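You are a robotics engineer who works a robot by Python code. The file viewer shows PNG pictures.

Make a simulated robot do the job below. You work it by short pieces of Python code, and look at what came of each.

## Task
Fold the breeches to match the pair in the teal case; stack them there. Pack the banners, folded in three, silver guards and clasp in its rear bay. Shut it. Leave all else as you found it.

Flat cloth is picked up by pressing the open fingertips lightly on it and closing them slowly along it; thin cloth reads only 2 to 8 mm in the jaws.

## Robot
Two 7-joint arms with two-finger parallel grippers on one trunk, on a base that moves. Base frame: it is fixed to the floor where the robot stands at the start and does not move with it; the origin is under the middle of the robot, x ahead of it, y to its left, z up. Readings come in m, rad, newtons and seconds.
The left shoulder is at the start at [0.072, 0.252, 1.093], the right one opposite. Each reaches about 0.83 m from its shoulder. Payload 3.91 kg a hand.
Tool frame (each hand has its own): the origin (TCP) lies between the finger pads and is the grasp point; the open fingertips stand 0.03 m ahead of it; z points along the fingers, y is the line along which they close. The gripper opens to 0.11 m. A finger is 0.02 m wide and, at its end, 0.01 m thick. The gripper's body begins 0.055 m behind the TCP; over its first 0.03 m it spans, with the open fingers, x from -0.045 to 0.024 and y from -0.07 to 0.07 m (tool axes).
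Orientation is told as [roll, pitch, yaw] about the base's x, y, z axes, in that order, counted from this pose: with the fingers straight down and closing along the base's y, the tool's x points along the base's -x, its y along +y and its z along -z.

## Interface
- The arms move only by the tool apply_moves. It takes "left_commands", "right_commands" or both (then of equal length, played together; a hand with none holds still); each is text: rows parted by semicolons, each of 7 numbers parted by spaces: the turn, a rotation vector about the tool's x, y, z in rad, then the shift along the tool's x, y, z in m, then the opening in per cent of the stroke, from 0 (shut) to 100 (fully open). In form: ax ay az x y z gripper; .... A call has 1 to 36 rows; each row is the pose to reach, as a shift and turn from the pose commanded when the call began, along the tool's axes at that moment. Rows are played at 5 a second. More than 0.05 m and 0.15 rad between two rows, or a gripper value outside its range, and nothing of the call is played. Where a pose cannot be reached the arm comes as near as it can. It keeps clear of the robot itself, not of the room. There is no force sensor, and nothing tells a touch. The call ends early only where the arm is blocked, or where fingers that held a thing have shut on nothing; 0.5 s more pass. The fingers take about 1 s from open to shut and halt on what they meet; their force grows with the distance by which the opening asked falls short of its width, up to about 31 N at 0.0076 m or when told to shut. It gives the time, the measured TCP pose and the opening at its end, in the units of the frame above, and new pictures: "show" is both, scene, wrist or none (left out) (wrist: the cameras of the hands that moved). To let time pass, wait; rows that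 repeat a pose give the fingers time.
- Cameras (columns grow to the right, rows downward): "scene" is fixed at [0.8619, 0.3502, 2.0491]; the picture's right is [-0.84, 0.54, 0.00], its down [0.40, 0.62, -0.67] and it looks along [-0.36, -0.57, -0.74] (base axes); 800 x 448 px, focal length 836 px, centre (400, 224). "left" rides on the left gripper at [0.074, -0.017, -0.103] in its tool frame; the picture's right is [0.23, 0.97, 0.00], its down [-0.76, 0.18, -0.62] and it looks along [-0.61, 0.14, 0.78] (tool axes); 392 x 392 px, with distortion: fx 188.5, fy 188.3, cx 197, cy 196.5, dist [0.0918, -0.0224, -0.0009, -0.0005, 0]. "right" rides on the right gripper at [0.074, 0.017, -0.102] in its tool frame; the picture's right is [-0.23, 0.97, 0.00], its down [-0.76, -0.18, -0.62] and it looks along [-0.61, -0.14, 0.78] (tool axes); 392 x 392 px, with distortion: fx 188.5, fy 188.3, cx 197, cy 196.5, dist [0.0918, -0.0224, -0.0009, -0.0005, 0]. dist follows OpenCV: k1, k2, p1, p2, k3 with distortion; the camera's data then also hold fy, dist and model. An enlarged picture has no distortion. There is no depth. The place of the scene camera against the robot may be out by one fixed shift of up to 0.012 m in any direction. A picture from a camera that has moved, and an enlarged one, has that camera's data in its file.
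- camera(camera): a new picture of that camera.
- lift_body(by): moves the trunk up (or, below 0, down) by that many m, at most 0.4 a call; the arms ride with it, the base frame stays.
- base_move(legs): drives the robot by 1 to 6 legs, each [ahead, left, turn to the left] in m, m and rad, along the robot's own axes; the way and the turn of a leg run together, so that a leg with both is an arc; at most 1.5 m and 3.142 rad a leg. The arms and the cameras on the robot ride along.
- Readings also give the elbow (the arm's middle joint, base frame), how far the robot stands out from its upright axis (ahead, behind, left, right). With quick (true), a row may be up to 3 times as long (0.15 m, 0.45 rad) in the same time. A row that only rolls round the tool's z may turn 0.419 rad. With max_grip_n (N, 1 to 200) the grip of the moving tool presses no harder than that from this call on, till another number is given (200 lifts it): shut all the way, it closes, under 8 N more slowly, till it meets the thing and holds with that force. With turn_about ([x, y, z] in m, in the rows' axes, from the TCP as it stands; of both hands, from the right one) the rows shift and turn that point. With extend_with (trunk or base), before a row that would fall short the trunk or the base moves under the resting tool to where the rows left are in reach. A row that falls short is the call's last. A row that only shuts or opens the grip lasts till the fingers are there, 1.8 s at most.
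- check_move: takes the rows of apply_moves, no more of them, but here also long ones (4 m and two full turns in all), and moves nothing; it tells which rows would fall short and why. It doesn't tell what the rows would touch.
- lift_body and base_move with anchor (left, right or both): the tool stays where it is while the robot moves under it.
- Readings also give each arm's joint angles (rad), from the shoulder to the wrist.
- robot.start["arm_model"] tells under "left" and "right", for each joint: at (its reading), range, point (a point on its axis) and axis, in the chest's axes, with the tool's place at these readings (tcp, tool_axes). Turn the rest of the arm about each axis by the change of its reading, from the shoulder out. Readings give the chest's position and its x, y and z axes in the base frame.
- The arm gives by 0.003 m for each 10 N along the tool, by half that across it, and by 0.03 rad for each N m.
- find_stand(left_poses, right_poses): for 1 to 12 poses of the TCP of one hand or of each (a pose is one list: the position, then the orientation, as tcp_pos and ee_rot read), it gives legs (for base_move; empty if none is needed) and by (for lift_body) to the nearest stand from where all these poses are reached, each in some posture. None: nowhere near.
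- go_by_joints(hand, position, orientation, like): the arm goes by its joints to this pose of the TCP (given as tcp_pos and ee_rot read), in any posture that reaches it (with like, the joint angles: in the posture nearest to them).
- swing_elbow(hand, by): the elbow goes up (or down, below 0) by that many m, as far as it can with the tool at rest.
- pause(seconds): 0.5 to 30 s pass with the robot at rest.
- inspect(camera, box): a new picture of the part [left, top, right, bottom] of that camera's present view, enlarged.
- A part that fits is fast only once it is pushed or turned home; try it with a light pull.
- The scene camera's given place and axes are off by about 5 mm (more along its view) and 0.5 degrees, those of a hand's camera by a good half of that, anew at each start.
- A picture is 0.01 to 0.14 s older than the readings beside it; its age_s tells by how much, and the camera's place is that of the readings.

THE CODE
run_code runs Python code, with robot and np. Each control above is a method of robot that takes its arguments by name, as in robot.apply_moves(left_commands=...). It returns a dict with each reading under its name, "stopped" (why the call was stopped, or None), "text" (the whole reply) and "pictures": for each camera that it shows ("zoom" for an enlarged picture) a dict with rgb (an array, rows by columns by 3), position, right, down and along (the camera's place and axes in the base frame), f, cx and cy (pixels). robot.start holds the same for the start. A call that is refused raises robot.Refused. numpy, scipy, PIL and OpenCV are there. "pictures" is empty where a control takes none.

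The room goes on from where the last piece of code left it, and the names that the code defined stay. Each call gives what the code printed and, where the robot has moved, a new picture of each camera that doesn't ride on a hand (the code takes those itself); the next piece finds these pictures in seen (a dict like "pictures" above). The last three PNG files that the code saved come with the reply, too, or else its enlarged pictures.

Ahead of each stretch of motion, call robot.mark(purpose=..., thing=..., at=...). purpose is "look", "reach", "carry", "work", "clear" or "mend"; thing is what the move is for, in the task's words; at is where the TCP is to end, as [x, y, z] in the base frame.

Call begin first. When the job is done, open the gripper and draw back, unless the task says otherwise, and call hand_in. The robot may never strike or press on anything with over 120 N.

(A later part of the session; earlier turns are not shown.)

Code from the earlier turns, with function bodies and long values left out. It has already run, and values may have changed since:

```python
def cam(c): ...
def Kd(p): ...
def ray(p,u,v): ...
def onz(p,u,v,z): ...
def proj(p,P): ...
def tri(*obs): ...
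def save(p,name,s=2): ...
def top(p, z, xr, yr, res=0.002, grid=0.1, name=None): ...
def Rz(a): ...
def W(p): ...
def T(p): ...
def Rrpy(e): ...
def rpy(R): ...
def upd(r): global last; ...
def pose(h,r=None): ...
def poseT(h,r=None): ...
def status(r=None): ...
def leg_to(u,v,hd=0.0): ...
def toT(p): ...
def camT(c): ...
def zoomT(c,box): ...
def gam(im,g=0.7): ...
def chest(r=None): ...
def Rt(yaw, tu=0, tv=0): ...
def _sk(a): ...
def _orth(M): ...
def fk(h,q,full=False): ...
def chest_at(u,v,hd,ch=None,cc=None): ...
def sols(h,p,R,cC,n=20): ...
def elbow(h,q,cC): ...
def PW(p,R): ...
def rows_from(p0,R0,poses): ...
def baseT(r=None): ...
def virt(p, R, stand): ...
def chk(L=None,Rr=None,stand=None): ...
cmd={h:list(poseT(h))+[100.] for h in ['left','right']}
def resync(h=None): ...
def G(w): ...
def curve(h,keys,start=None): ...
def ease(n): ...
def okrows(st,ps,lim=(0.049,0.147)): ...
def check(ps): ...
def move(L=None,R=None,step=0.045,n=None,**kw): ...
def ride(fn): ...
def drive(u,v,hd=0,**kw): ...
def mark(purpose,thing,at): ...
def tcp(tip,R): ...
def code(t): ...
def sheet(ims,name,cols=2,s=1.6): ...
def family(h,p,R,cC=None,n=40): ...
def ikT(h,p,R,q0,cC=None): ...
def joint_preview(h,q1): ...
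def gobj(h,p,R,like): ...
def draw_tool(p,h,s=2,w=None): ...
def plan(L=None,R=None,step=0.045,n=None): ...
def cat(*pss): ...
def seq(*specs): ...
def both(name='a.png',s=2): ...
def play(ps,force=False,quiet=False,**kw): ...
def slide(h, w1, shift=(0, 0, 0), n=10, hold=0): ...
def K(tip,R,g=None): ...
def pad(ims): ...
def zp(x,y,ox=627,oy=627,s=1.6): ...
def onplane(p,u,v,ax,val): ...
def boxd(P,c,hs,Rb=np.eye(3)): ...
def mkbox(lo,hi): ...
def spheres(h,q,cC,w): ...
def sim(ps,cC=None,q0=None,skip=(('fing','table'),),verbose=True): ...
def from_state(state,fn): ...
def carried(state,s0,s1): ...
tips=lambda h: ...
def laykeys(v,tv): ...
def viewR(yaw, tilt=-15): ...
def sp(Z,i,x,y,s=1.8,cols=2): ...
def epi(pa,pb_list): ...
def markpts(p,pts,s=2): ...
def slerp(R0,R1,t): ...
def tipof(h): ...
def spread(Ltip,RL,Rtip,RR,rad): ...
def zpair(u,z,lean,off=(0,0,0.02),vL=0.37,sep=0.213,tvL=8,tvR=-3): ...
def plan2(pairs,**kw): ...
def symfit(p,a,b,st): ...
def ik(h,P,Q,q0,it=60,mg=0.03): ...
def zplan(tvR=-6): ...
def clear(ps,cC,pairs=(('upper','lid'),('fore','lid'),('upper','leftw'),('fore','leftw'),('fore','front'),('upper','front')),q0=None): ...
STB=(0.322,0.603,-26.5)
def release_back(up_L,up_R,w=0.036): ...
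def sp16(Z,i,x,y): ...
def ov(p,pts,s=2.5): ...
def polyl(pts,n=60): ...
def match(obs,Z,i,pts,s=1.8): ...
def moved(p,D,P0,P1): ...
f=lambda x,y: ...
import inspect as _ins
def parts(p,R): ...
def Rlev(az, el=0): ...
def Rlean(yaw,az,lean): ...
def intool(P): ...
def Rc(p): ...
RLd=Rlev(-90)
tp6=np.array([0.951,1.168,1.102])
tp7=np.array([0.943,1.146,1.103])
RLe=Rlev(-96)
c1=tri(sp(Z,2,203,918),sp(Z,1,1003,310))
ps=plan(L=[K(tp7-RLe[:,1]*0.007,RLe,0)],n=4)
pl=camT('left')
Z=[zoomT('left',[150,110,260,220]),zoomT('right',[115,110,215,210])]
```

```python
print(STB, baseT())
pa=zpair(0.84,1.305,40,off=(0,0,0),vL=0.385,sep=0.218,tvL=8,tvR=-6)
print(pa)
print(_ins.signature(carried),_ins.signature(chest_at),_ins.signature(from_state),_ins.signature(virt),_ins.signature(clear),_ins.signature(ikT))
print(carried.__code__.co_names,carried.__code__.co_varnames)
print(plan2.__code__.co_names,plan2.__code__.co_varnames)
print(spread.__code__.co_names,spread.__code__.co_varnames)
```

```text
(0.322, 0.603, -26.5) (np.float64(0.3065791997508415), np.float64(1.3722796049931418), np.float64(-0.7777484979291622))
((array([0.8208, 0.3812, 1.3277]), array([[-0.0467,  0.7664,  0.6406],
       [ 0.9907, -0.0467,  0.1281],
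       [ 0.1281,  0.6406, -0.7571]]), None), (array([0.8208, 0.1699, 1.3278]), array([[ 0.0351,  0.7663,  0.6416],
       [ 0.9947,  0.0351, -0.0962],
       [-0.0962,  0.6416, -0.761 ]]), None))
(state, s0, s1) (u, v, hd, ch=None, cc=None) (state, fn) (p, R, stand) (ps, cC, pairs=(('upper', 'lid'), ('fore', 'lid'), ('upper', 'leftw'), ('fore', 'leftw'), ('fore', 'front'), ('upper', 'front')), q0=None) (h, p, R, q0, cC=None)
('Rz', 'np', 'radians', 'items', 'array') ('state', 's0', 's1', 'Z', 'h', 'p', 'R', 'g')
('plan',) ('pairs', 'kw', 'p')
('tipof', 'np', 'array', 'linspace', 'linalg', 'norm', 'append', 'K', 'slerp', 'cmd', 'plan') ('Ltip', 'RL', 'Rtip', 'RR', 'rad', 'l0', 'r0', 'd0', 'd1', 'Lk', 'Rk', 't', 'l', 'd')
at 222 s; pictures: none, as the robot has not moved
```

```python
resync()
s_now=tuple(float(x) for x in baseT())
st={'left':[pa[0][0],pa[0][1],0.0],'right':[pa[1][0],pa[1][1],0.0]}
stn=carried(st,STB,s_now)
print(stn)
fl=stn['left'][0]+stn['left'][1][:,2]*0.03; fr=stn['right'][0]+stn['right'][1][:,2]*0.03
print(fl,fr)
RLf=stn['left'][1]; RRf=stn['right'][1]
RR0=cmd['right'][1].copy(); RL0=cmd['left'][1].copy()
def orb(rt,az,r,dz): return np.array(rt)+np.array([r*np.cos(np.radians(az)),r*np.sin(np.radians(az)),dz])
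rts=[[0.855,1.15,1.282],[0.855,1.15,1.288],[0.90,1.17,1.295],fr]
RRs=[slerp(RR0,RRf,0.35),slerp(RR0,RRf,0.68),slerp(RR0,RRf,0.92),RRf]
lts=[orb(rts[0],35,0.088,-0.168),orb(rts[1],75,0.14,-0.135),orb(rts[2],103,0.19,-0.062),fl]
RLs=[Rlev(-90),slerp(Rlev(-85),RLf,0.25),slerp(Rlev(-80),RLf,0.68),RLf]
ps=plan(L=[K(a_,b_,0) for a_,b_ in zip(lts,RLs)],R=[K(a_,b_,0) for a_,b_ in zip(rts,RRs)],n=26)
print(check(ps)['text']); sim(ps)
for a_,b_ in zip(ps['left'],ps['right']):
    ta=a_[0]+a_[1][:,2]*0.03; tb=b_[0]+b_[1][:,2]*0.03
    A=parts(a_[0],a_[1]);Bb=parts(b_[0],b_[1]); D=np.linalg.norm(A[:,None]-Bb[None],axis=2)
    print(np.round(ta,3),np.round(tb,3),round(np.linalg.norm(ta-tb),3),round(D.min(),3), np.round(np.degrees(np.arctan2(b_[1][1,0],b_[1][0,0]))))
```

```text
{'left': (array([0.8522, 1.3889, 1.3277]), array([[-0.472 ,  0.7108,  0.5215],
       [ 0.8722,  0.2906,  0.3935],
       [ 0.1281,  0.6406, -0.7571]]), 0.0), 'right': (array([0.9439, 1.1985, 1.3278]), array([[-0.4001,  0.6751,  0.6198],
       [ 0.9114,  0.3642,  0.1917],
       [-0.0962,  0.6416, -0.761 ]]), 0.0)}
[0.8679 1.4007 1.305 ] [0.9625 1.2043 1.305 ]
every row is in reach
  left ikerr 0.000 close: [('body-wall', (0.14, 0)), ('fore-wall', (0.143, 0)), ('wrist-wall', (0.155, 0))] elb end [0.6  1.55 1.34] q end [ 2.94 -0.12 -1.72  0.84  1.62 -1.94 -0.34] lim [0.03 0.28 0.85 0.7  0.52 0.07 1.73]
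  right ikerr 0.000 close: [('body-wall', (0.183, 25)), ('fing-wall', (0.183, 25)), ('wrist-wall', (0.231, 25))] elb end [0.62 1.01 1.3 ] q end [ 2.75  0.41 -1.51  1.03 -1.45  1.49 -1.34] lim [0.03 0.74 0.85 0.83 1.24 0.04 1.66]
[0.934 1.161 1.105] [0.868 1.159 1.278] 0.185 0.157 -24.0
[0.93  1.186 1.11 ] [0.866 1.158 1.278] 0.182 0.156 -18.0
[0.925 1.208 1.116] [0.863 1.156 1.279] 0.182 0.148 -11.0
[0.919 1.226 1.121] [0.861 1.155 1.279] 0.183 0.14 -5.0
[0.912 1.242 1.127] [0.859 1.153 1.28 ] 0.184 0.133 2.0
[0.906 1.256 1.134] [0.857 1.152 1.28 ] 0.186 0.129 9.0
[0.899 1.269 1.141] [0.856 1.151 1.281] 0.187 0.126 16.0
[0.894 1.28  1.149] [0.855 1.151 1.281] 0.189 0.126 22.0
[0.889 1.289 1.156] [0.855 1.15  1.282] 0.191 0.122 28.0
[0.885 1.297 1.163] [0.855 1.15  1.282] 0.192 0.114 34.0
[0.88  1.305 1.171] [0.855 1.149 1.283] 0.194 0.108 40.0
[0.875 1.313 1.179] [0.855 1.149 1.284] 0.196 0.103 46.0
[0.87  1.32  1.187] [0.855 1.149 1.285] 0.198 0.101 52.0
[0.866 1.327 1.195] [0.855 1.148 1.285] 0.2 0.099 57.0
[0.862 1.333 1.204] [0.855 1.149 1.286] 0.202 0.1 63.0
[0.86  1.34  1.213] [0.855 1.149 1.287] 0.205 0.102 68.0
[0.858 1.347 1.222] [0.855 1.15  1.288] 0.208 0.106 73.0
[0.857 1.354 1.231] [0.856 1.151 1.289] 0.211 0.111 79.0
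[0.858 1.361 1.241] [0.861 1.154 1.29 ] 0.213 0.116 84.0
[0.858 1.368 1.251] [0.868 1.157 1.291] 0.215 0.113 89.0
[0.859 1.375 1.261] [0.877 1.161 1.292] 0.217 0.108 94.0
[0.86  1.381 1.271] [0.888 1.165 1.293] 0.219 0.105 99.0
[0.862 1.388 1.282] [0.901 1.171 1.295] 0.221 0.102 104.0
[0.864 1.394 1.293] [0.925 1.183 1.299] 0.219 0.1 109.0
[0.867 1.399 1.301] [0.95  1.198 1.303] 0.218 0.101 112.0
[0.868 1.401 1.305] [0.962 1.204 1.305] 0.218 0.1 114.0
at 222 s; pictures: scene
```

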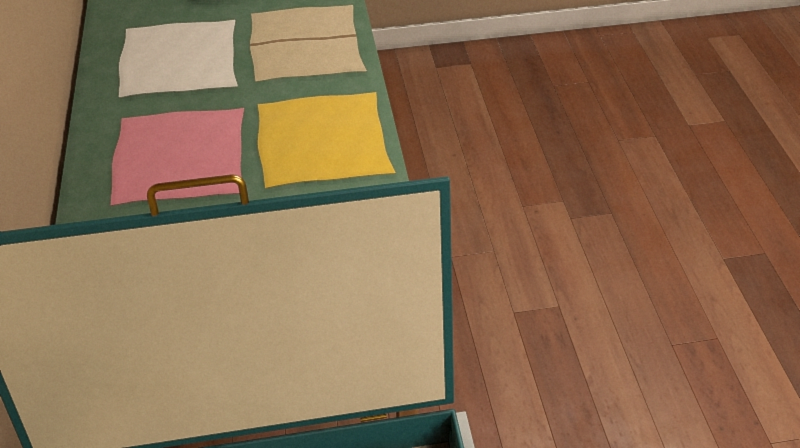

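```python
e_=(fl-fr)/np.linalg.norm(fl-fr)
fr2=fr+e_*0.012
rts[3]=fr2
lts=[orb(rts[0],25,0.083,-0.168),orb(rts[1],72,0.135,-0.132),orb(rts[2],102,0.183,-0.06),fl]
ps=plan(L=[K(a_,b_,0) for a_,b_ in zip(lts,RLs)],R=[K(a_,b_,0) for a_,b_ in zip(rts,RRs)],n=26)
print(check(ps)['text'])
print([round(np.linalg.norm(a_[0]+a_[1][:,2]*0.03-b_[0]-b_[1][:,2]*0.03),3) for a_,b_ in zip(ps['left'],ps['right'])])
mark('work','orange banner: spread it by its two corners',tcp(fl,RLf))
play(ps)
pr=camT('right'); pl=camT('left')
sheet([pl['rgb'],pr['rgb']],'a.png',2,2.2)
```

```text
every row is in reach
[np.float64(0.184), np.float64(0.179), np.float64(0.177), np.float64(0.177), np.float64(0.178), np.float64(0.18), np.float64(0.182), np.float64(0.184), np.float64(0.185), np.float64(0.186), np.float64(0.188), np.float64(0.189), np.float64(0.191), np.float64(0.193), np.float64(0.196), np.float64(0.199), np.float64(0.202), np.float64(0.205), np.float64(0.208), np.float64(0.21), np.float64(0.213), np.float64(0.216), np.float64(0.218), np.float64(0.214), np.float64(0.208), np.float64(0.206)]
left at [0.8512 1.3884 1.3278] err mm [-1.  -0.5  0.1] rot err 0.005 w 0.002 q [ 2.9  -0.12 -1.62  0.84  1.51 -1.99 -0.34] elb [0.61 1.55 1.33]
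right at [0.9391 1.2089 1.3279] err mm [ 0.4 -0.4  0.1] rot err 0.005 w 0.002 q [ 2.68  0.39 -1.35  1.05 -1.57  1.57 -1.31] elb [0.63 1.02 1.28]
rows 26 t 228.0 chest z 1.1088
at 228 s; pictures: scene, a.png
```

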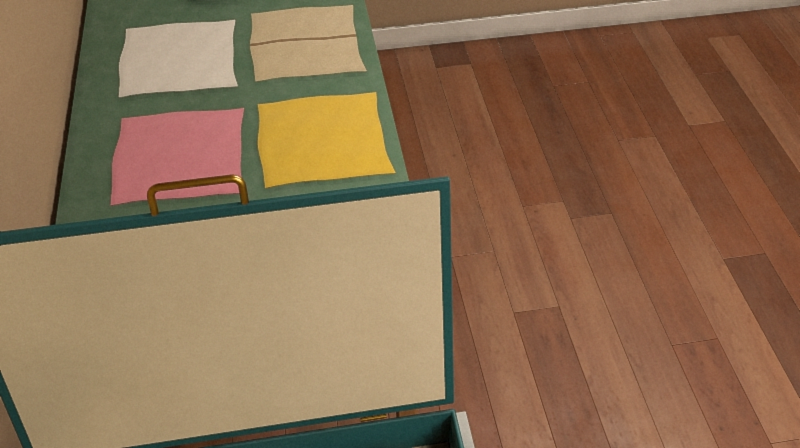

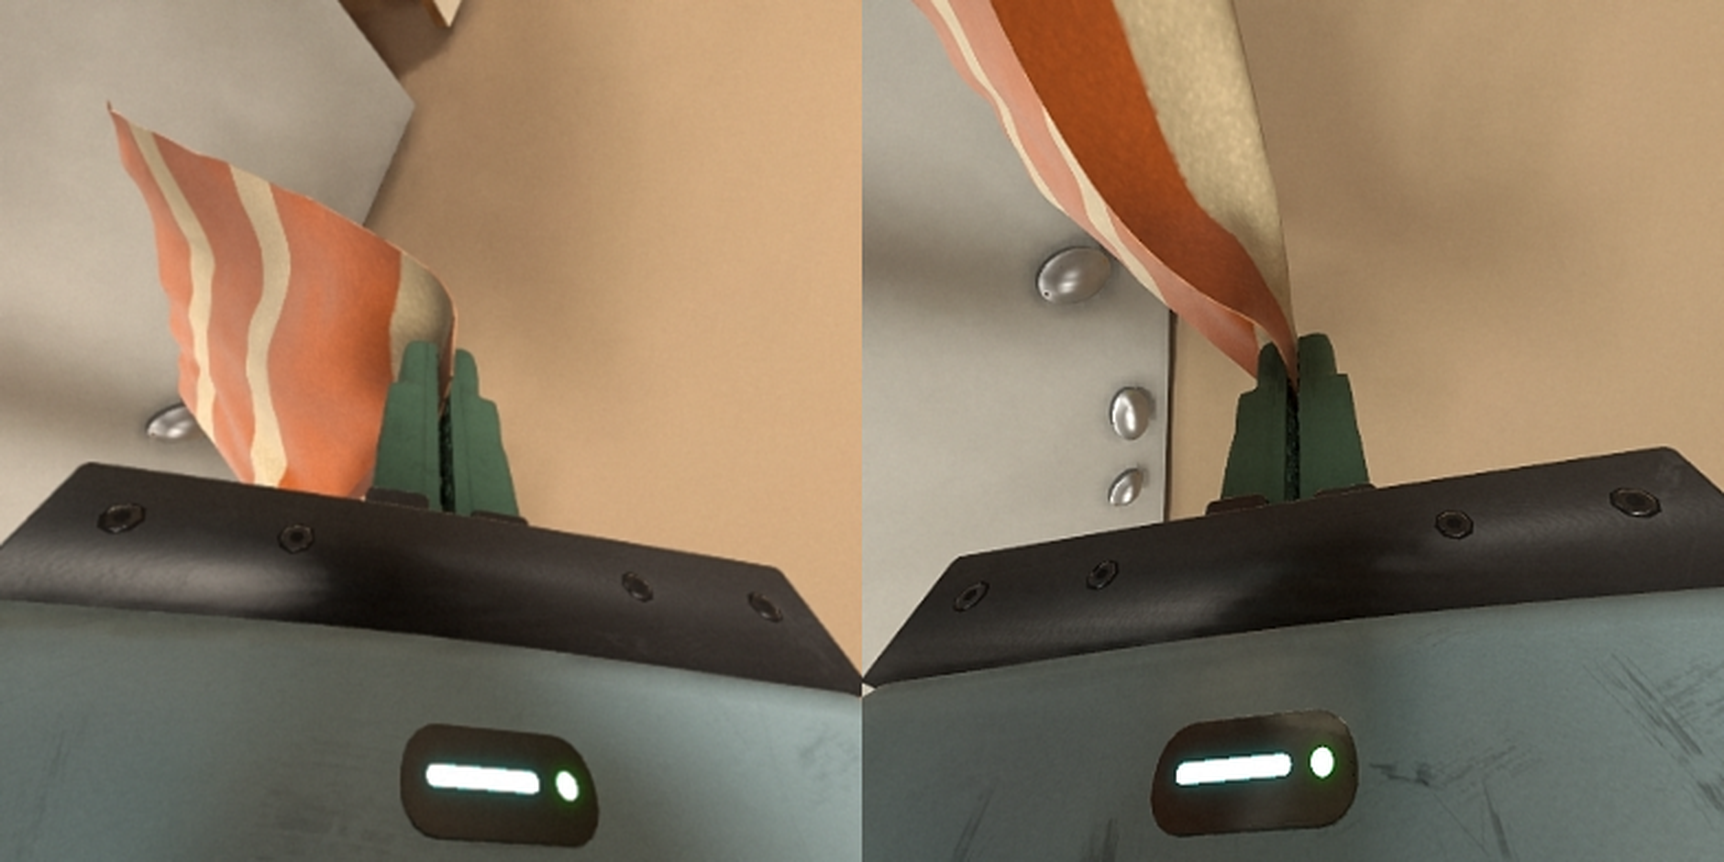

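```python
Z=[zoomT('right',[130,0,240,110]),zoomT('right',[150,100,240,190]),zoomT('left',[30,30,130,130]),zoomT('left',[150,100,240,190])]
sheet([q['rgb'] for q in Z],'a.png',2,1.8)
ZG2=[zoomT('right',[70,95,130,155]),zoomT('right',[92,160,152,235])]
```

```text
at 230 s; pictures: a.png
```

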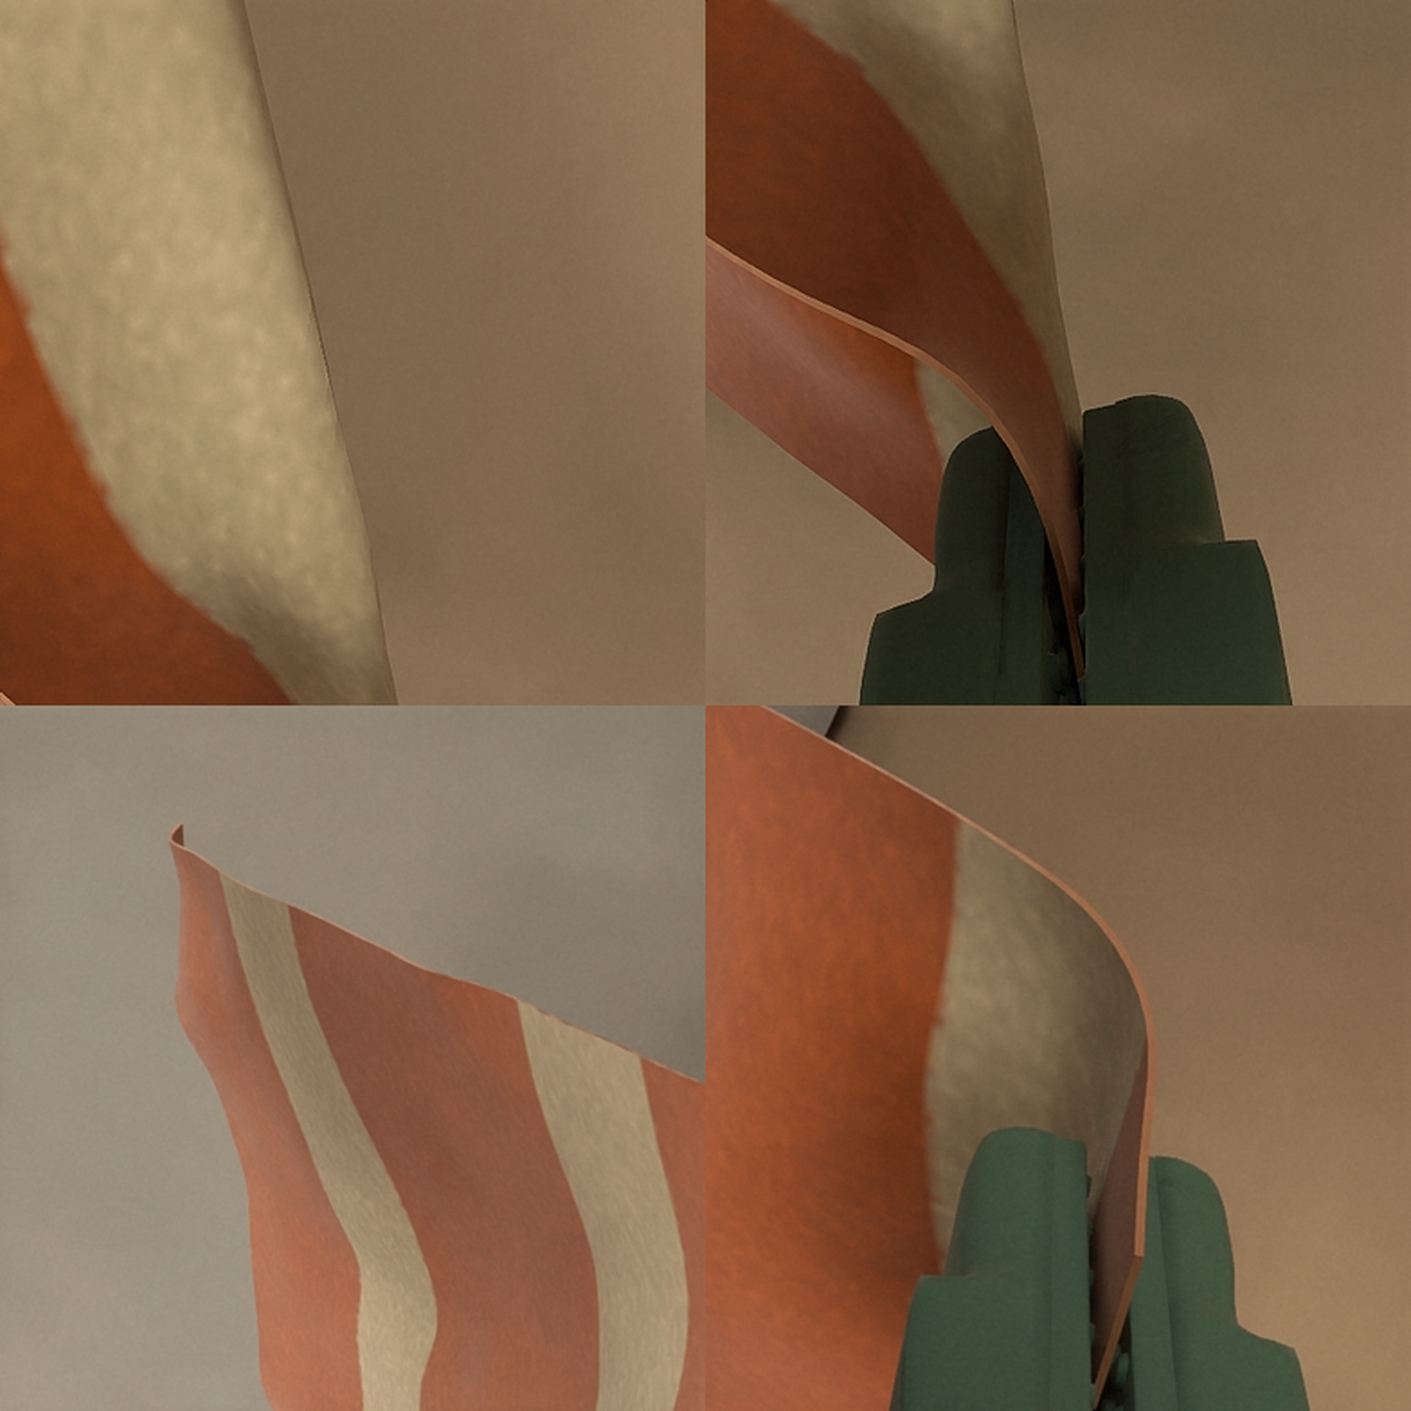

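```python
tl=tipof('left'); tr=tipof('right')
e_=(tl-tr); e_[2]=0; e_/=np.linalg.norm(e_); nrm=np.array([e_[1],-e_[0],0])
for nm,(i,x,y) in dict(corner=(2,175,840),st1a=(2,220,872),st1b=(2,290,905),st2a=(2,518,1000),st2b=(2,640,1055)).items():
    p,xx,yy=sp(Z,i,x,y); dv=ray(p,xx,yy); o=p['position']
    for off in (0.0,0.012):
        t=((tl+nrm*off-o)@nrm)/(dv@nrm); P=o+t*dv; print(nm,np.round(P,3),round((P-tl)@e_,3),end='   ')
    print()
resync()
stB=carried({h:cmd[h] for h in cmd},tuple(float(x) for x in baseT()),STB)
psB={h:[stB[h]] for h in stB}
sim(psB,cC=chest_at(*STB))
```

```text
corner [0.845 1.449 0.894] 0.053   corner [0.856 1.454 0.835] 0.053   
st1a [0.847 1.445 0.936] 0.049   st1a [0.858 1.449 0.882] 0.048   
st1b [0.848 1.443 0.993] 0.046   st1b [0.859 1.447 0.945] 0.045   
st2a [0.85  1.439 1.123] 0.042   st2a [0.861 1.442 1.09 ] 0.041   
st2b [0.85  1.437 1.17 ] 0.04   st2b [0.862 1.44  1.143] 0.038   
  left ikerr 0.000 close: [('upper-table', (0.235, 0)), ('fing-wall', (0.309, 0)), ('body-wall', (0.317, 0))] elb end [0.66 0.63 1.33] q end [ 2.92 -0.14 -1.65  0.8   1.54 -1.98 -0.37] lim [0.04 0.26 0.92 0.76 1.32 0.03 2.63]
  right ikerr 0.000 close: [('upper-lid', (0.152, 0)), ('fore-lid', (0.152, 0)), ('upper-front', (0.209, 0))] elb end [0.46 0.14 1.28] q end [ 2.7   0.38 -1.35  1.02 -1.57  1.58 -1.33] lim [0.27 0.78 1.22 0.99 1.29 0.43 1.67]
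at 230 s; pictures: none, as the robot has not moved
```

```python
mark('carry','orange banner to the rear bay',pa[0][0])
r=drive(*STB)
status()
pr=camT('right'); pl=camT('left')
sheet([pl['rgb'],pr['rgb']],'a.png',2,2.2)
```

```text
left T [0.8253 0.3879 1.3275] rpy [ 40.4   7.5 -86.5] w 0.002 q [ 2.9  -0.12 -1.62  0.84  1.52 -1.99 -0.34] elb [0.674 0.637 1.333]
right T [0.8295 0.1887 1.3277] rpy [ 40.1  -5.7 -91. ] w 0.002 q [ 2.68  0.39 -1.35  1.05 -1.57  1.57 -1.31] elb [0.472 0.141 1.283]
t 237.7 base T [0.3233 0.6042] hd -25.7 chest [0.3739 0.5779 1.1087] trunk [-0.363, 0.151] out [0.66, 0.3, 0.31, 0.42]
left T [0.8253 0.3879 1.3275] rpy [ 40.4   7.5 -86.5] w 0.002 q [ 2.9  -0.12 -1.62  0.84  1.52 -1.99 -0.34] elb [0.674 0.637 1.333]
right T [0.8295 0.1887 1.3277] rpy [ 40.1  -5.7 -91. ] w 0.002 q [ 2.68  0.39 -1.35  1.05 -1.57  1.57 -1.31] elb [0.472 0.141 1.283]
t 237.7 base T [0.3233 0.6042] hd -25.7 chest [0.3739 0.5779 1.1087] trunk [-0.363, 0.151] out [0.66, 0.3, 0.31, 0.42]
at 238 s; pictures: scene, a.png
```

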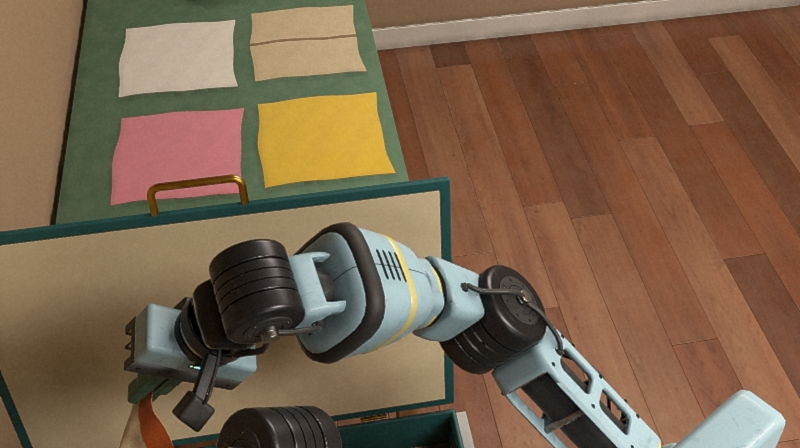

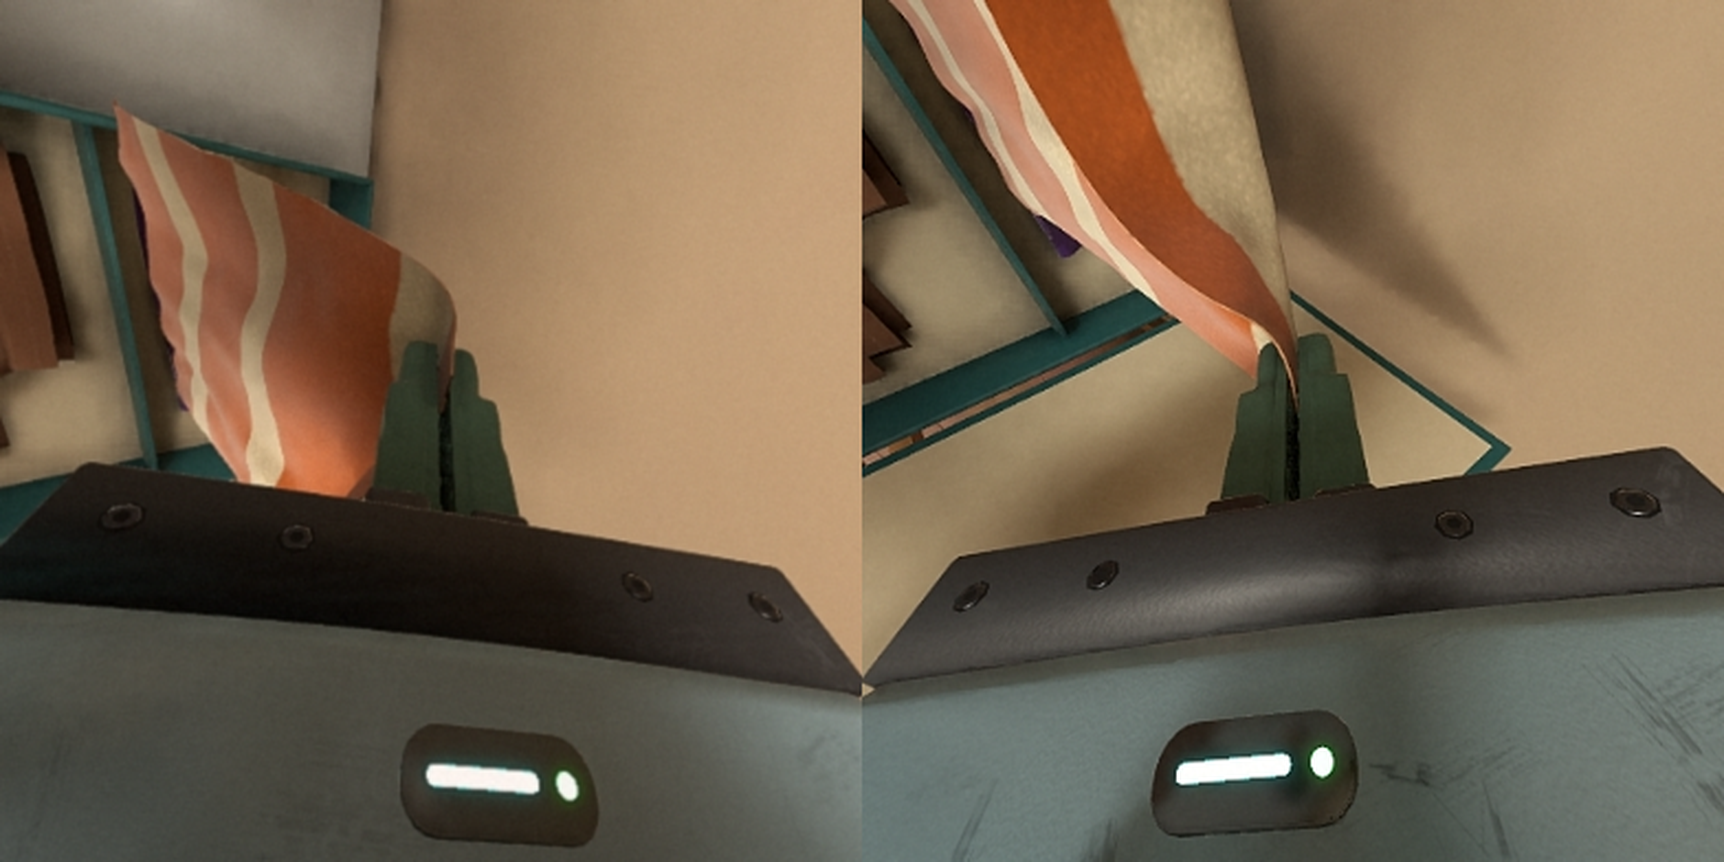

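```python
resync()
def zp(u,z,lean,vL=0.358,sep=0.215,off=(0,0,0)): return zpair(u,z,lean,off=off,vL=vL,sep=sep,tvL=8,tvR=-6)
ps=plan2([zp(0.90,1.298,45,vL=0.362,sep=0.21),zp(0.965,1.27,50),zp(0.998,1.205,53)],step=0.025)
print(len(ps['left']),check(ps)['text']); sim(ps)
```

```text
10 left hand would fall short: row 3, 4, 5, 6, 7 (row 3: the arm would meet the robot's body; short by 0.022 m and 0.035 rad; another posture of the arm reaches the last pose; with extend_with the robot looks for a place from which the rows are in reach)
  left ikerr 0.000 close: [('fing-wall', (0.151, 9)), ('body-wall', (0.182, 9)), ('wrist-wall', (0.22, 9))] elb end [0.72 0.62 1.26] q end [ 2.65 -0.11 -1.84  0.78  1.26 -1.59 -0.35] lim [0.08 0.14 0.73 0.44 1.37 0.05 2.43]
  right ikerr 0.000 close: [('fing-wall', (0.151, 9)), ('upper-lid', (0.152, 0)), ('fore-lid', (0.152, 0))] elb end [0.54 0.17 1.21] q end [ 2.43  0.23 -1.39  0.73 -1.72  1.07 -1.47] lim [0.29 0.57 1.17 0.56 1.14 0.46 1.44]
at 238 s; pictures: scene
```

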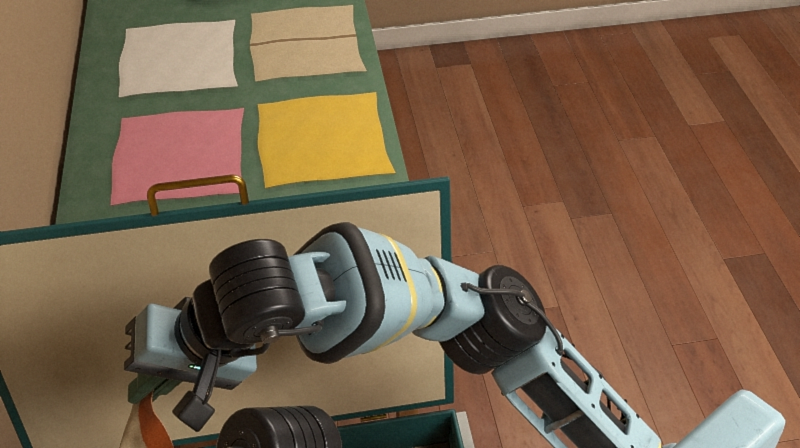

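```python
for keys in ([zp(0.87,1.28,45,vL=0.364,sep=0.212),zp(0.94,1.245,51,vL=0.36),zp(0.998,1.2,55)],
             [zp(0.865,1.285,46,vL=0.364,sep=0.212),zp(0.94,1.25,54,vL=0.36),zp(0.998,1.2,57)]):
    ps=plan2(keys,step=0.025)
    print(len(ps['left']),check(ps)['text']); sim(ps)
```

```text
10 every row is in reach
  left ikerr 0.000 close: [('fing-wall', (0.152, 9)), ('body-wall', (0.186, 9)), ('wrist-wall', (0.223, 9))] elb end [0.73 0.62 1.26] q end [ 2.65 -0.09 -1.85  0.85  1.23 -1.59 -0.3 ] lim [0.08 0.24 0.72 0.78 1.36 0.04 2.67]
  right ikerr 0.000 close: [('upper-lid', (0.119, 3)), ('fore-lid', (0.119, 3)), ('body-lid', (0.151, 9))] elb end [0.53 0.15 1.2 ] q end [ 2.4   0.27 -1.39  0.82 -1.76  1.03 -1.41] lim [0.3  0.67 1.18 0.79 1.1  0.47 1.59]
10 every row is in reach
  left ikerr 0.000 close: [('fing-wall', (0.152, 9)), ('body-wall', (0.189, 9)), ('wrist-wall', (0.226, 9))] elb end [0.73 0.62 1.27] q end [ 2.65 -0.08 -1.86  0.89  1.2  -1.58 -0.26] lim [0.08 0.24 0.7  0.79 1.37 0.05 2.67]
  right ikerr 0.000 close: [('upper-lid', (0.113, 3)), ('fore-lid', (0.113, 3)), ('body-lid', (0.149, 9))] elb end [0.53 0.14 1.2 ] q end [ 2.39  0.3  -1.39  0.88 -1.79  0.99 -1.37] lim [0.3  0.7  1.18 0.84 1.08 0.47 1.63]
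at 238 s; pictures: scene
```

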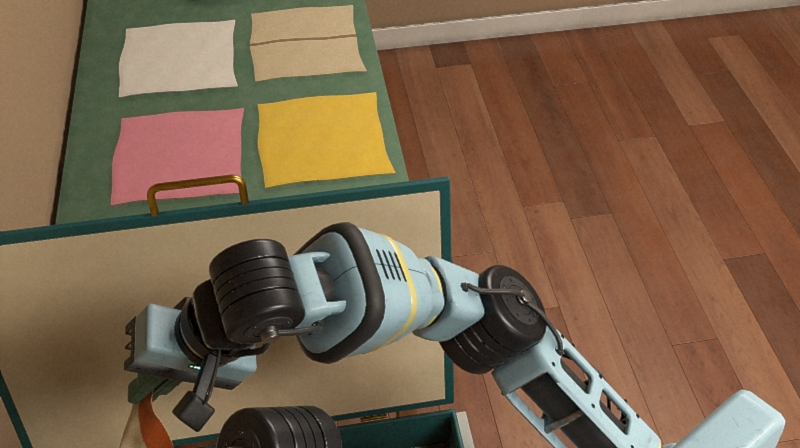

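```python
keys=[zp(0.87,1.28,45,vL=0.364,sep=0.212),zp(0.94,1.245,51,vL=0.36),zp(0.99,1.205,54)]
ps=plan2(keys,step=0.022)
print(check(ps)['text'])
mark('work','orange banner: fold it in three in the rear bay',keys[-1][0][0])
play(ps)
```

```text
every row is in reach
left at [0.9659 0.355  1.222 ] err mm [ 0.1  0.6 -0.4] rot err 0.004 w 0.002 q [ 2.65 -0.09 -1.82  0.86  1.23 -1.61 -0.3 ] elb [0.73 0.62 1.27]
right at [0.9655 0.1458 1.2227] err mm [-0.3  0.1  0.2] rot err 0.003 w 0.002 q [ 2.41  0.29 -1.38  0.85 -1.76  1.06 -1.4 ] elb [0.53 0.15 1.21]
rows 10 t 240.7 chest z 1.1095
at 241 s; pictures: scene
```

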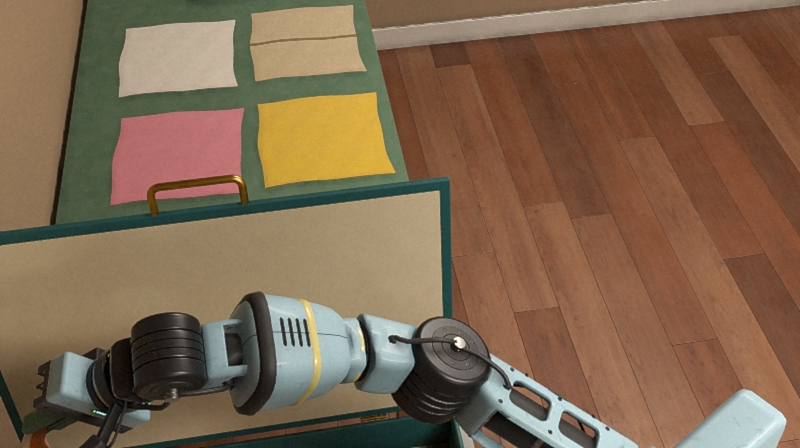

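```python
pr=camT('right'); pl=camT('left')
Z=[zoomT('left',[0,20,200,220]),zoomT('right',[0,0,200,200])]
sheet([pl['rgb'],pr['rgb']]+[q['rgb'] for q in Z],'a.png',2,1.8)
```

```text
at 242 s; pictures: a.png
```

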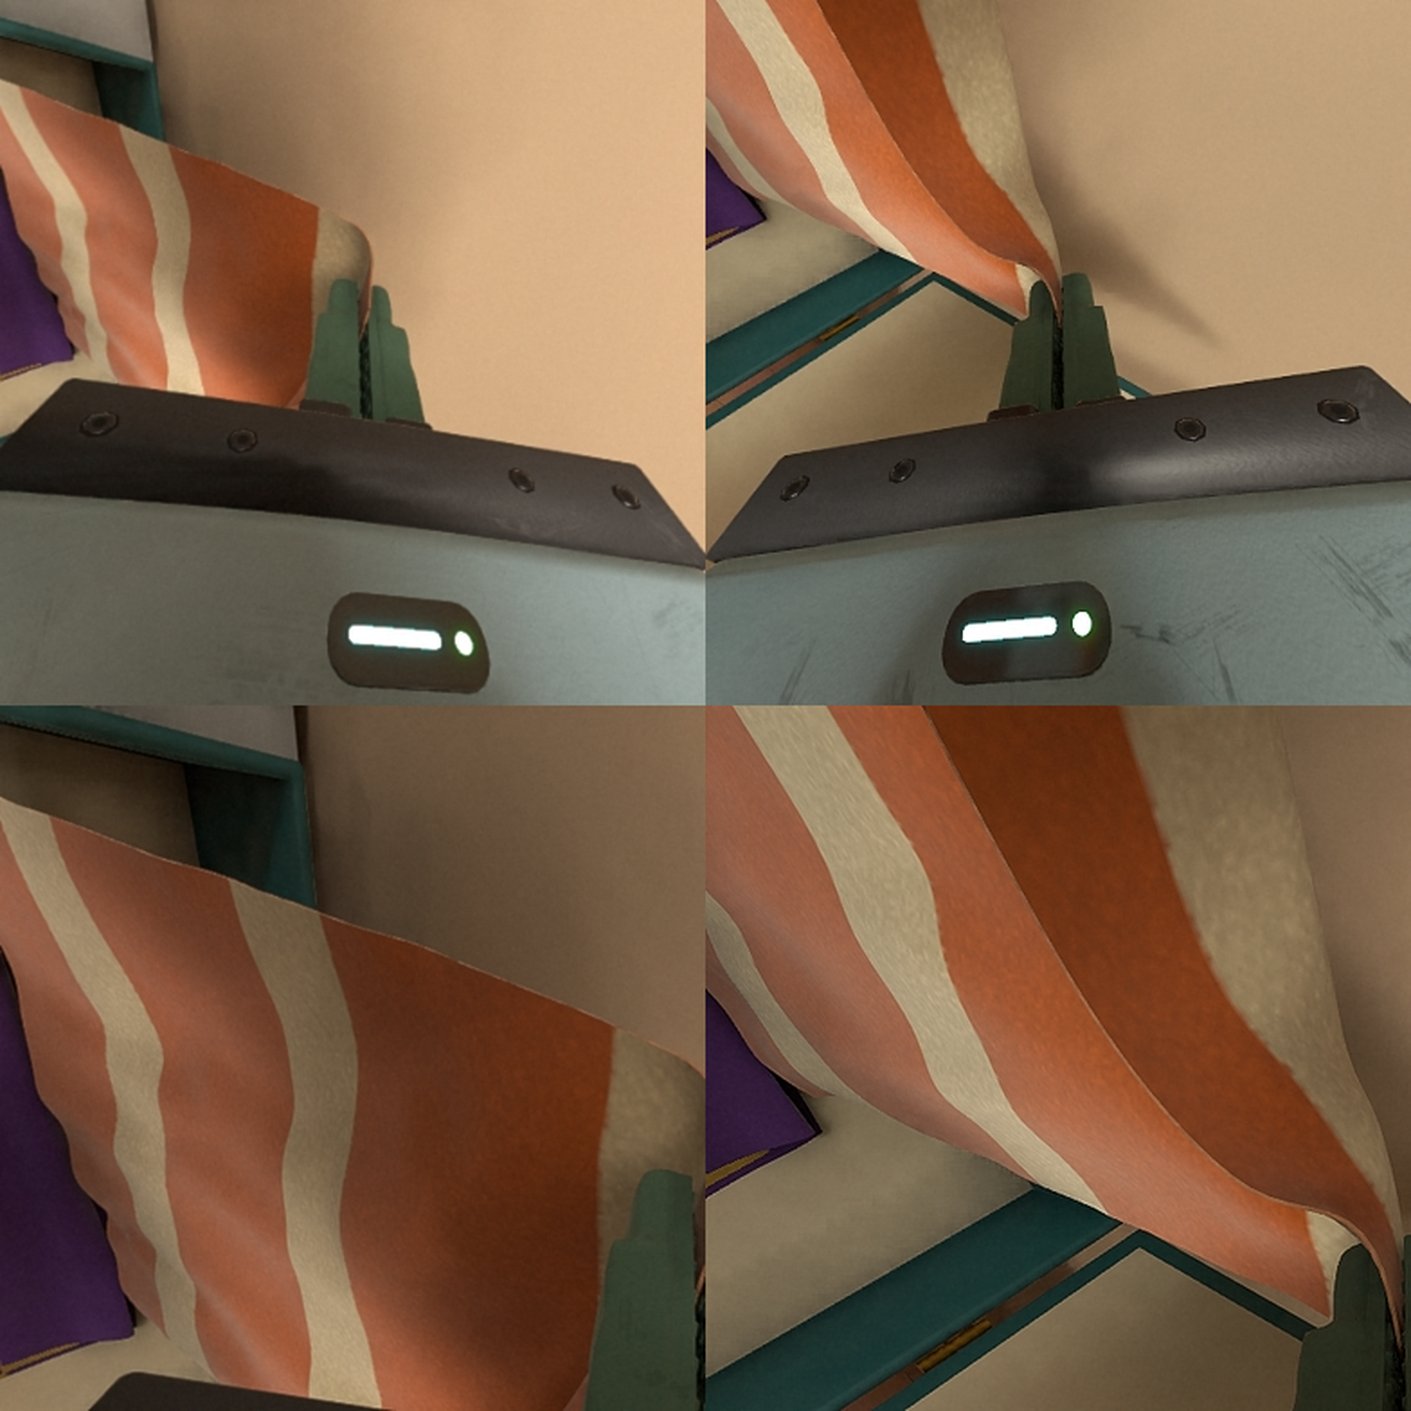

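```python
ZZ=[pl,pr]+Z
print('hem corner',tri(sp(ZZ,2,165,1338),sp(ZZ,3,830,1097)))
print('purple far corner',tri(sp(ZZ,2,132,1335),sp(ZZ,3,820,1132)))
for (x,y) in [(3,955),(35,1070),(72,1165),(110,1230),(130,1305),(165,1338)]:
    p,xx,yy=sp(ZZ,2,x,y); print([np.round(onz(p,xx,yy,zz),3) for zz in (0.82,0.835)])
```

```text
hem corner (array([1.0027, 0.1523, 0.8737]), [0.0036, 0.0036])
purple far corner (array([1.001 , 0.1322, 0.8286]), [0.0034, 0.0034])
[array([0.993, 0.34 , 0.82 ]), array([0.989, 0.342, 0.835])]
[array([0.992, 0.288, 0.82 ]), array([0.988, 0.293, 0.835])]
[array([0.996, 0.238, 0.82 ]), array([0.991, 0.244, 0.835])]
[array([1.004, 0.198, 0.82 ]), array([0.999, 0.205, 0.835])]
[array([1.003, 0.147, 0.82 ]), array([0.999, 0.156, 0.835])]
[array([1.017, 0.117, 0.82 ]), array([1.012, 0.127, 0.835])]
at 242 s; pictures: none, as the robot has not moved
```

```python
keys=[zp(0.988,1.19,53),zp(0.964,1.172,48,sep=0.217),zp(0.917,1.127,37,sep=0.218),zp(0.868,1.064,23,sep=0.218)]
ps=plan2(keys,step=0.02)
print(len(ps['left']),check(ps)['text']); sim(ps)
mark('work','orange banner: fold it in three in the rear bay',keys[-1][0][0])
play(ps)
pr=camT('right'); pl=camT('left')
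Z=[zoomT('left',[60,20,260,220]),zoomT('right',[60,0,280,220])]
sheet([pl['rgb'],pr['rgb']]+[q['rgb'] for q in Z],'a.png',2,1.8)
```

```text
10 every row is in reach
  left ikerr 0.000 close: [('fing-wall', (0.161, 0)), ('fing-leftw', (0.167, 9)), ('body-wall', (0.192, 0))] elb end [0.76 0.63 1.22] q end [ 2.49 -0.01 -1.65  1.13  1.56 -1.8  -0.04] lim [0.33 0.32 0.74 0.84 1.31 0.21 2.72]
  right ikerr 0.000 close: [('upper-lid', (0.08, 9)), ('fore-lid', (0.08, 9)), ('body-lid', (0.128, 9))] elb end [0.49 0.1  1.18] q end [ 2.35  0.49 -1.49  1.22 -1.64  1.48 -1.27] lim [0.57 0.7  1.07 0.84 1.1  0.53 1.61]
left at [0.8562 0.3548 1.0914] err mm [-0.1  0.8  0.1] rot err 0.003 w 0.002 q [ 2.49 -0.01 -1.66  1.13  1.57 -1.79 -0.04] elb [0.76 0.63 1.23]
right at [0.8562 0.143  1.0914] err mm [-0.1 -0.  -0.1] rot err 0.001 w 0.002 q [ 2.35  0.48 -1.48  1.22 -1.64  1.49 -1.27] elb [0.49 0.1  1.18]
rows 10 t 244.4 chest z 1.1085
at 245 s; pictures: scene, a.png
```

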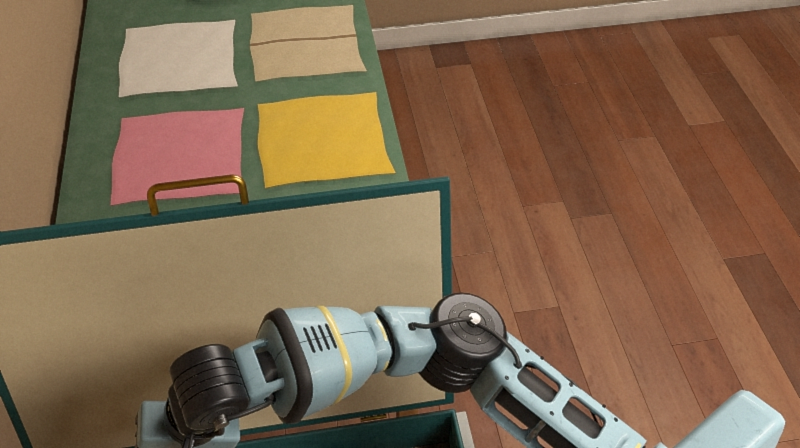

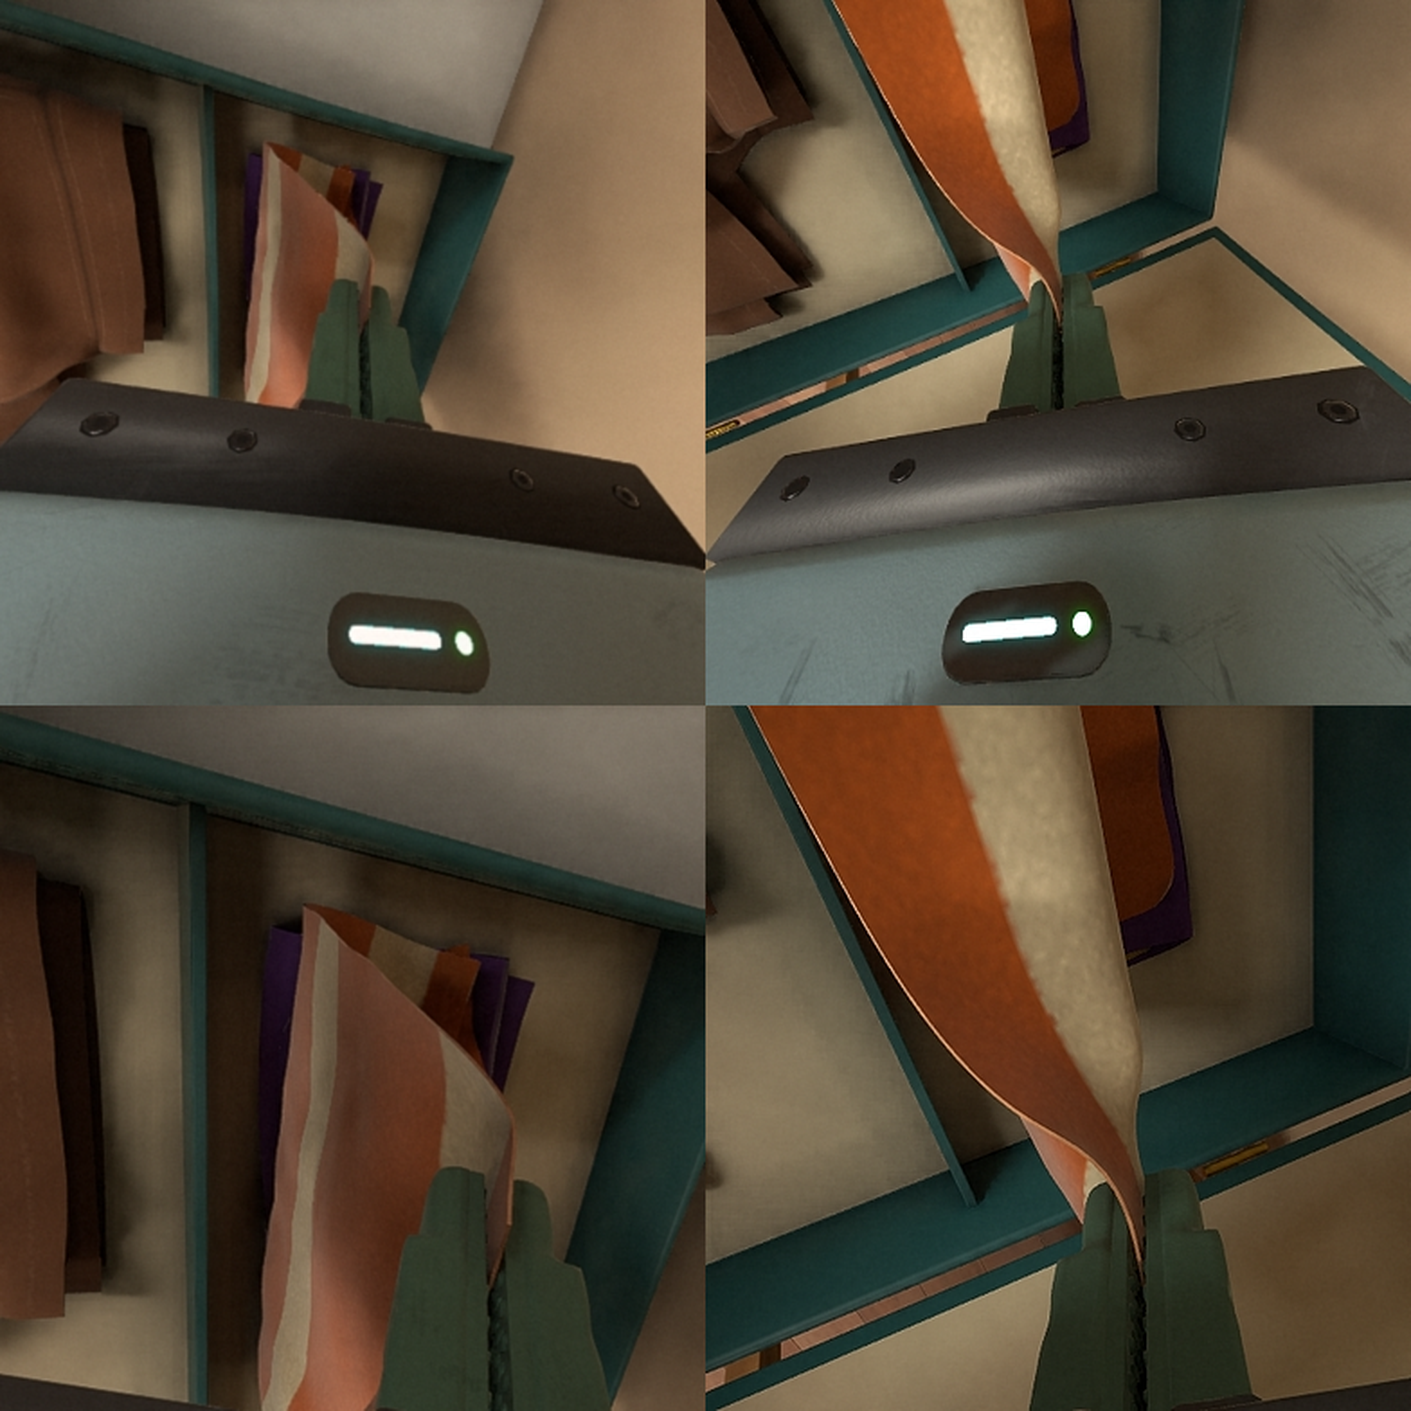

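```python
ZZ=[pl,pr]+Z
Z3=zoomT('left',[125,65,225,165])
save(Z3['rgb'],'b.png')
for nm,(i,x,y,zz) in dict(hemL=(2,472,945,0.828),st1=(2,437,947,0.82),st1b=(2,377,925,0.815),bend=(2,305,905,0.83),bend2=(2,305,905,0.85),purpleNear=(2,270,925,0.815),purpleFar=(2,510,957,0.82),purpleFar2=(2,535,980,0.806),hemR=(3,1170,895,0.822),hemM=(3,1160,750,0.822),purpR=(3,1193,935,0.815),silh=(2,275,1150,0.83)).items():
    p,xx,yy=sp(ZZ,i,x,y); print(nm,np.round(onz(p,xx,yy,zz),3))
```

```text
hemL [0.963 0.399 0.828]
st1 [0.947 0.395 0.82 ]
st1b [0.917 0.398 0.815]
bend [0.878 0.401 0.83 ]
bend2 [0.873 0.402 0.85 ]
purpleNear [0.866 0.389 0.815]
purpleFar [0.99  0.397 0.82 ]
purpleFar2 [1.016 0.387 0.806]
hemR [0.997 0.151 0.822]
hemM [1.003 0.209 0.822]
purpR [1.01  0.127 0.815]
silh [0.87  0.287 0.83 ]
at 245 s; pictures: b.png
```

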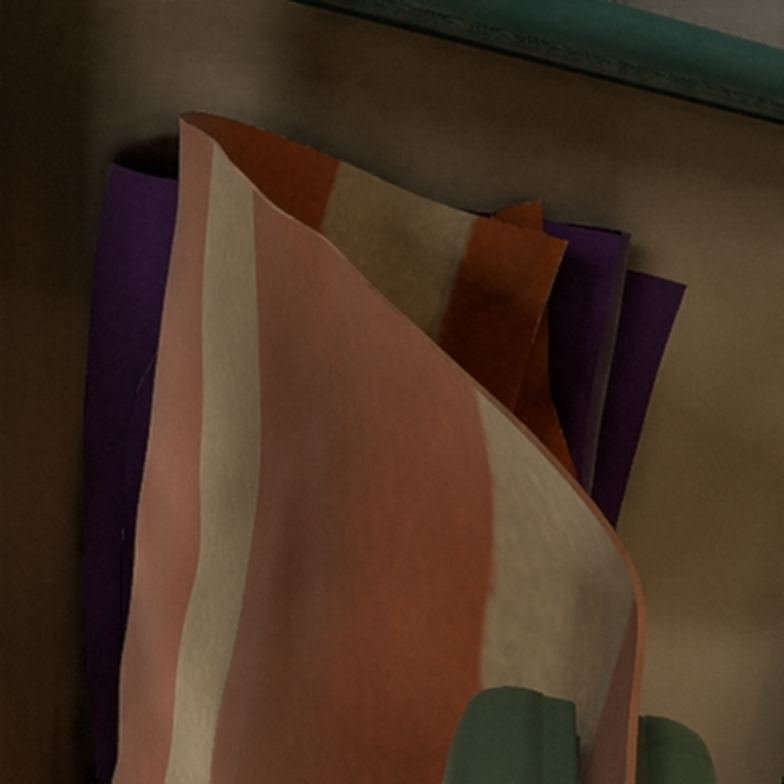

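```python
keys=[zp(0.862,1.056,23,sep=0.218),zp(0.897,1.052,27,sep=0.218),zp(0.956,0.996,33,sep=0.22,vL=0.359),zp(1.008,0.934,38,sep=0.222,vL=0.36)]
ps=plan2(keys,step=0.02)
print(len(ps['left']),check(ps)['text']); sim(ps)
mark('work','orange banner: fold it in three in the rear bay',keys[-1][0][0])
play(ps)
pr=camT('right'); pl=camT('left')
Z=[zoomT('left',[0,40,220,260]),zoomT('right',[20,0,240,220])]
sheet([pl['rgb'],pr['rgb']]+[q['rgb'] for q in Z],'a.png',2,1.8)
```

```text
13 every row is in reach
  left ikerr 0.000 close: [('fing-leftw', (0.06, 12)), ('body-leftw', (0.076, 12)), ('fing-rear', (0.086, 12))] elb end [0.78 0.62 1.15] q end [ 2.27 -0.02 -1.91  0.94  1.23 -1.44 -0.11] lim [0.48 0.38 0.66 0.91 1.29 0.22 2.89]
  right ikerr 0.000 close: [('upper-lid', (0.073, 0)), ('fore-lid', (0.073, 0)), ('body-lid', (0.08, 12))] elb end [0.56 0.17 1.1 ] q end [ 2.08  0.2  -1.5   0.72 -1.8   0.95 -1.44] lim [0.63 0.6  1.06 0.69 1.06 0.53 1.56]
left at [0.9897 0.3569 0.9567] err mm [ 0.1  0.8 -0.7] rot err 0.004 w 0.002 q [ 2.26 -0.01 -1.89  0.95  1.21 -1.44 -0.11] elb [0.78 0.62 1.14]
right at [0.9895 0.1408 0.9574] err mm [-0.  -0.1 -0.1] rot err 0.004 w 0.002 q [ 2.08  0.2  -1.5   0.72 -1.81  0.96 -1.44] elb [0.57 0.17 1.1 ]
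rows 13 t 247.9 chest z 1.1087
at 248 s; pictures: scene, a.png
```

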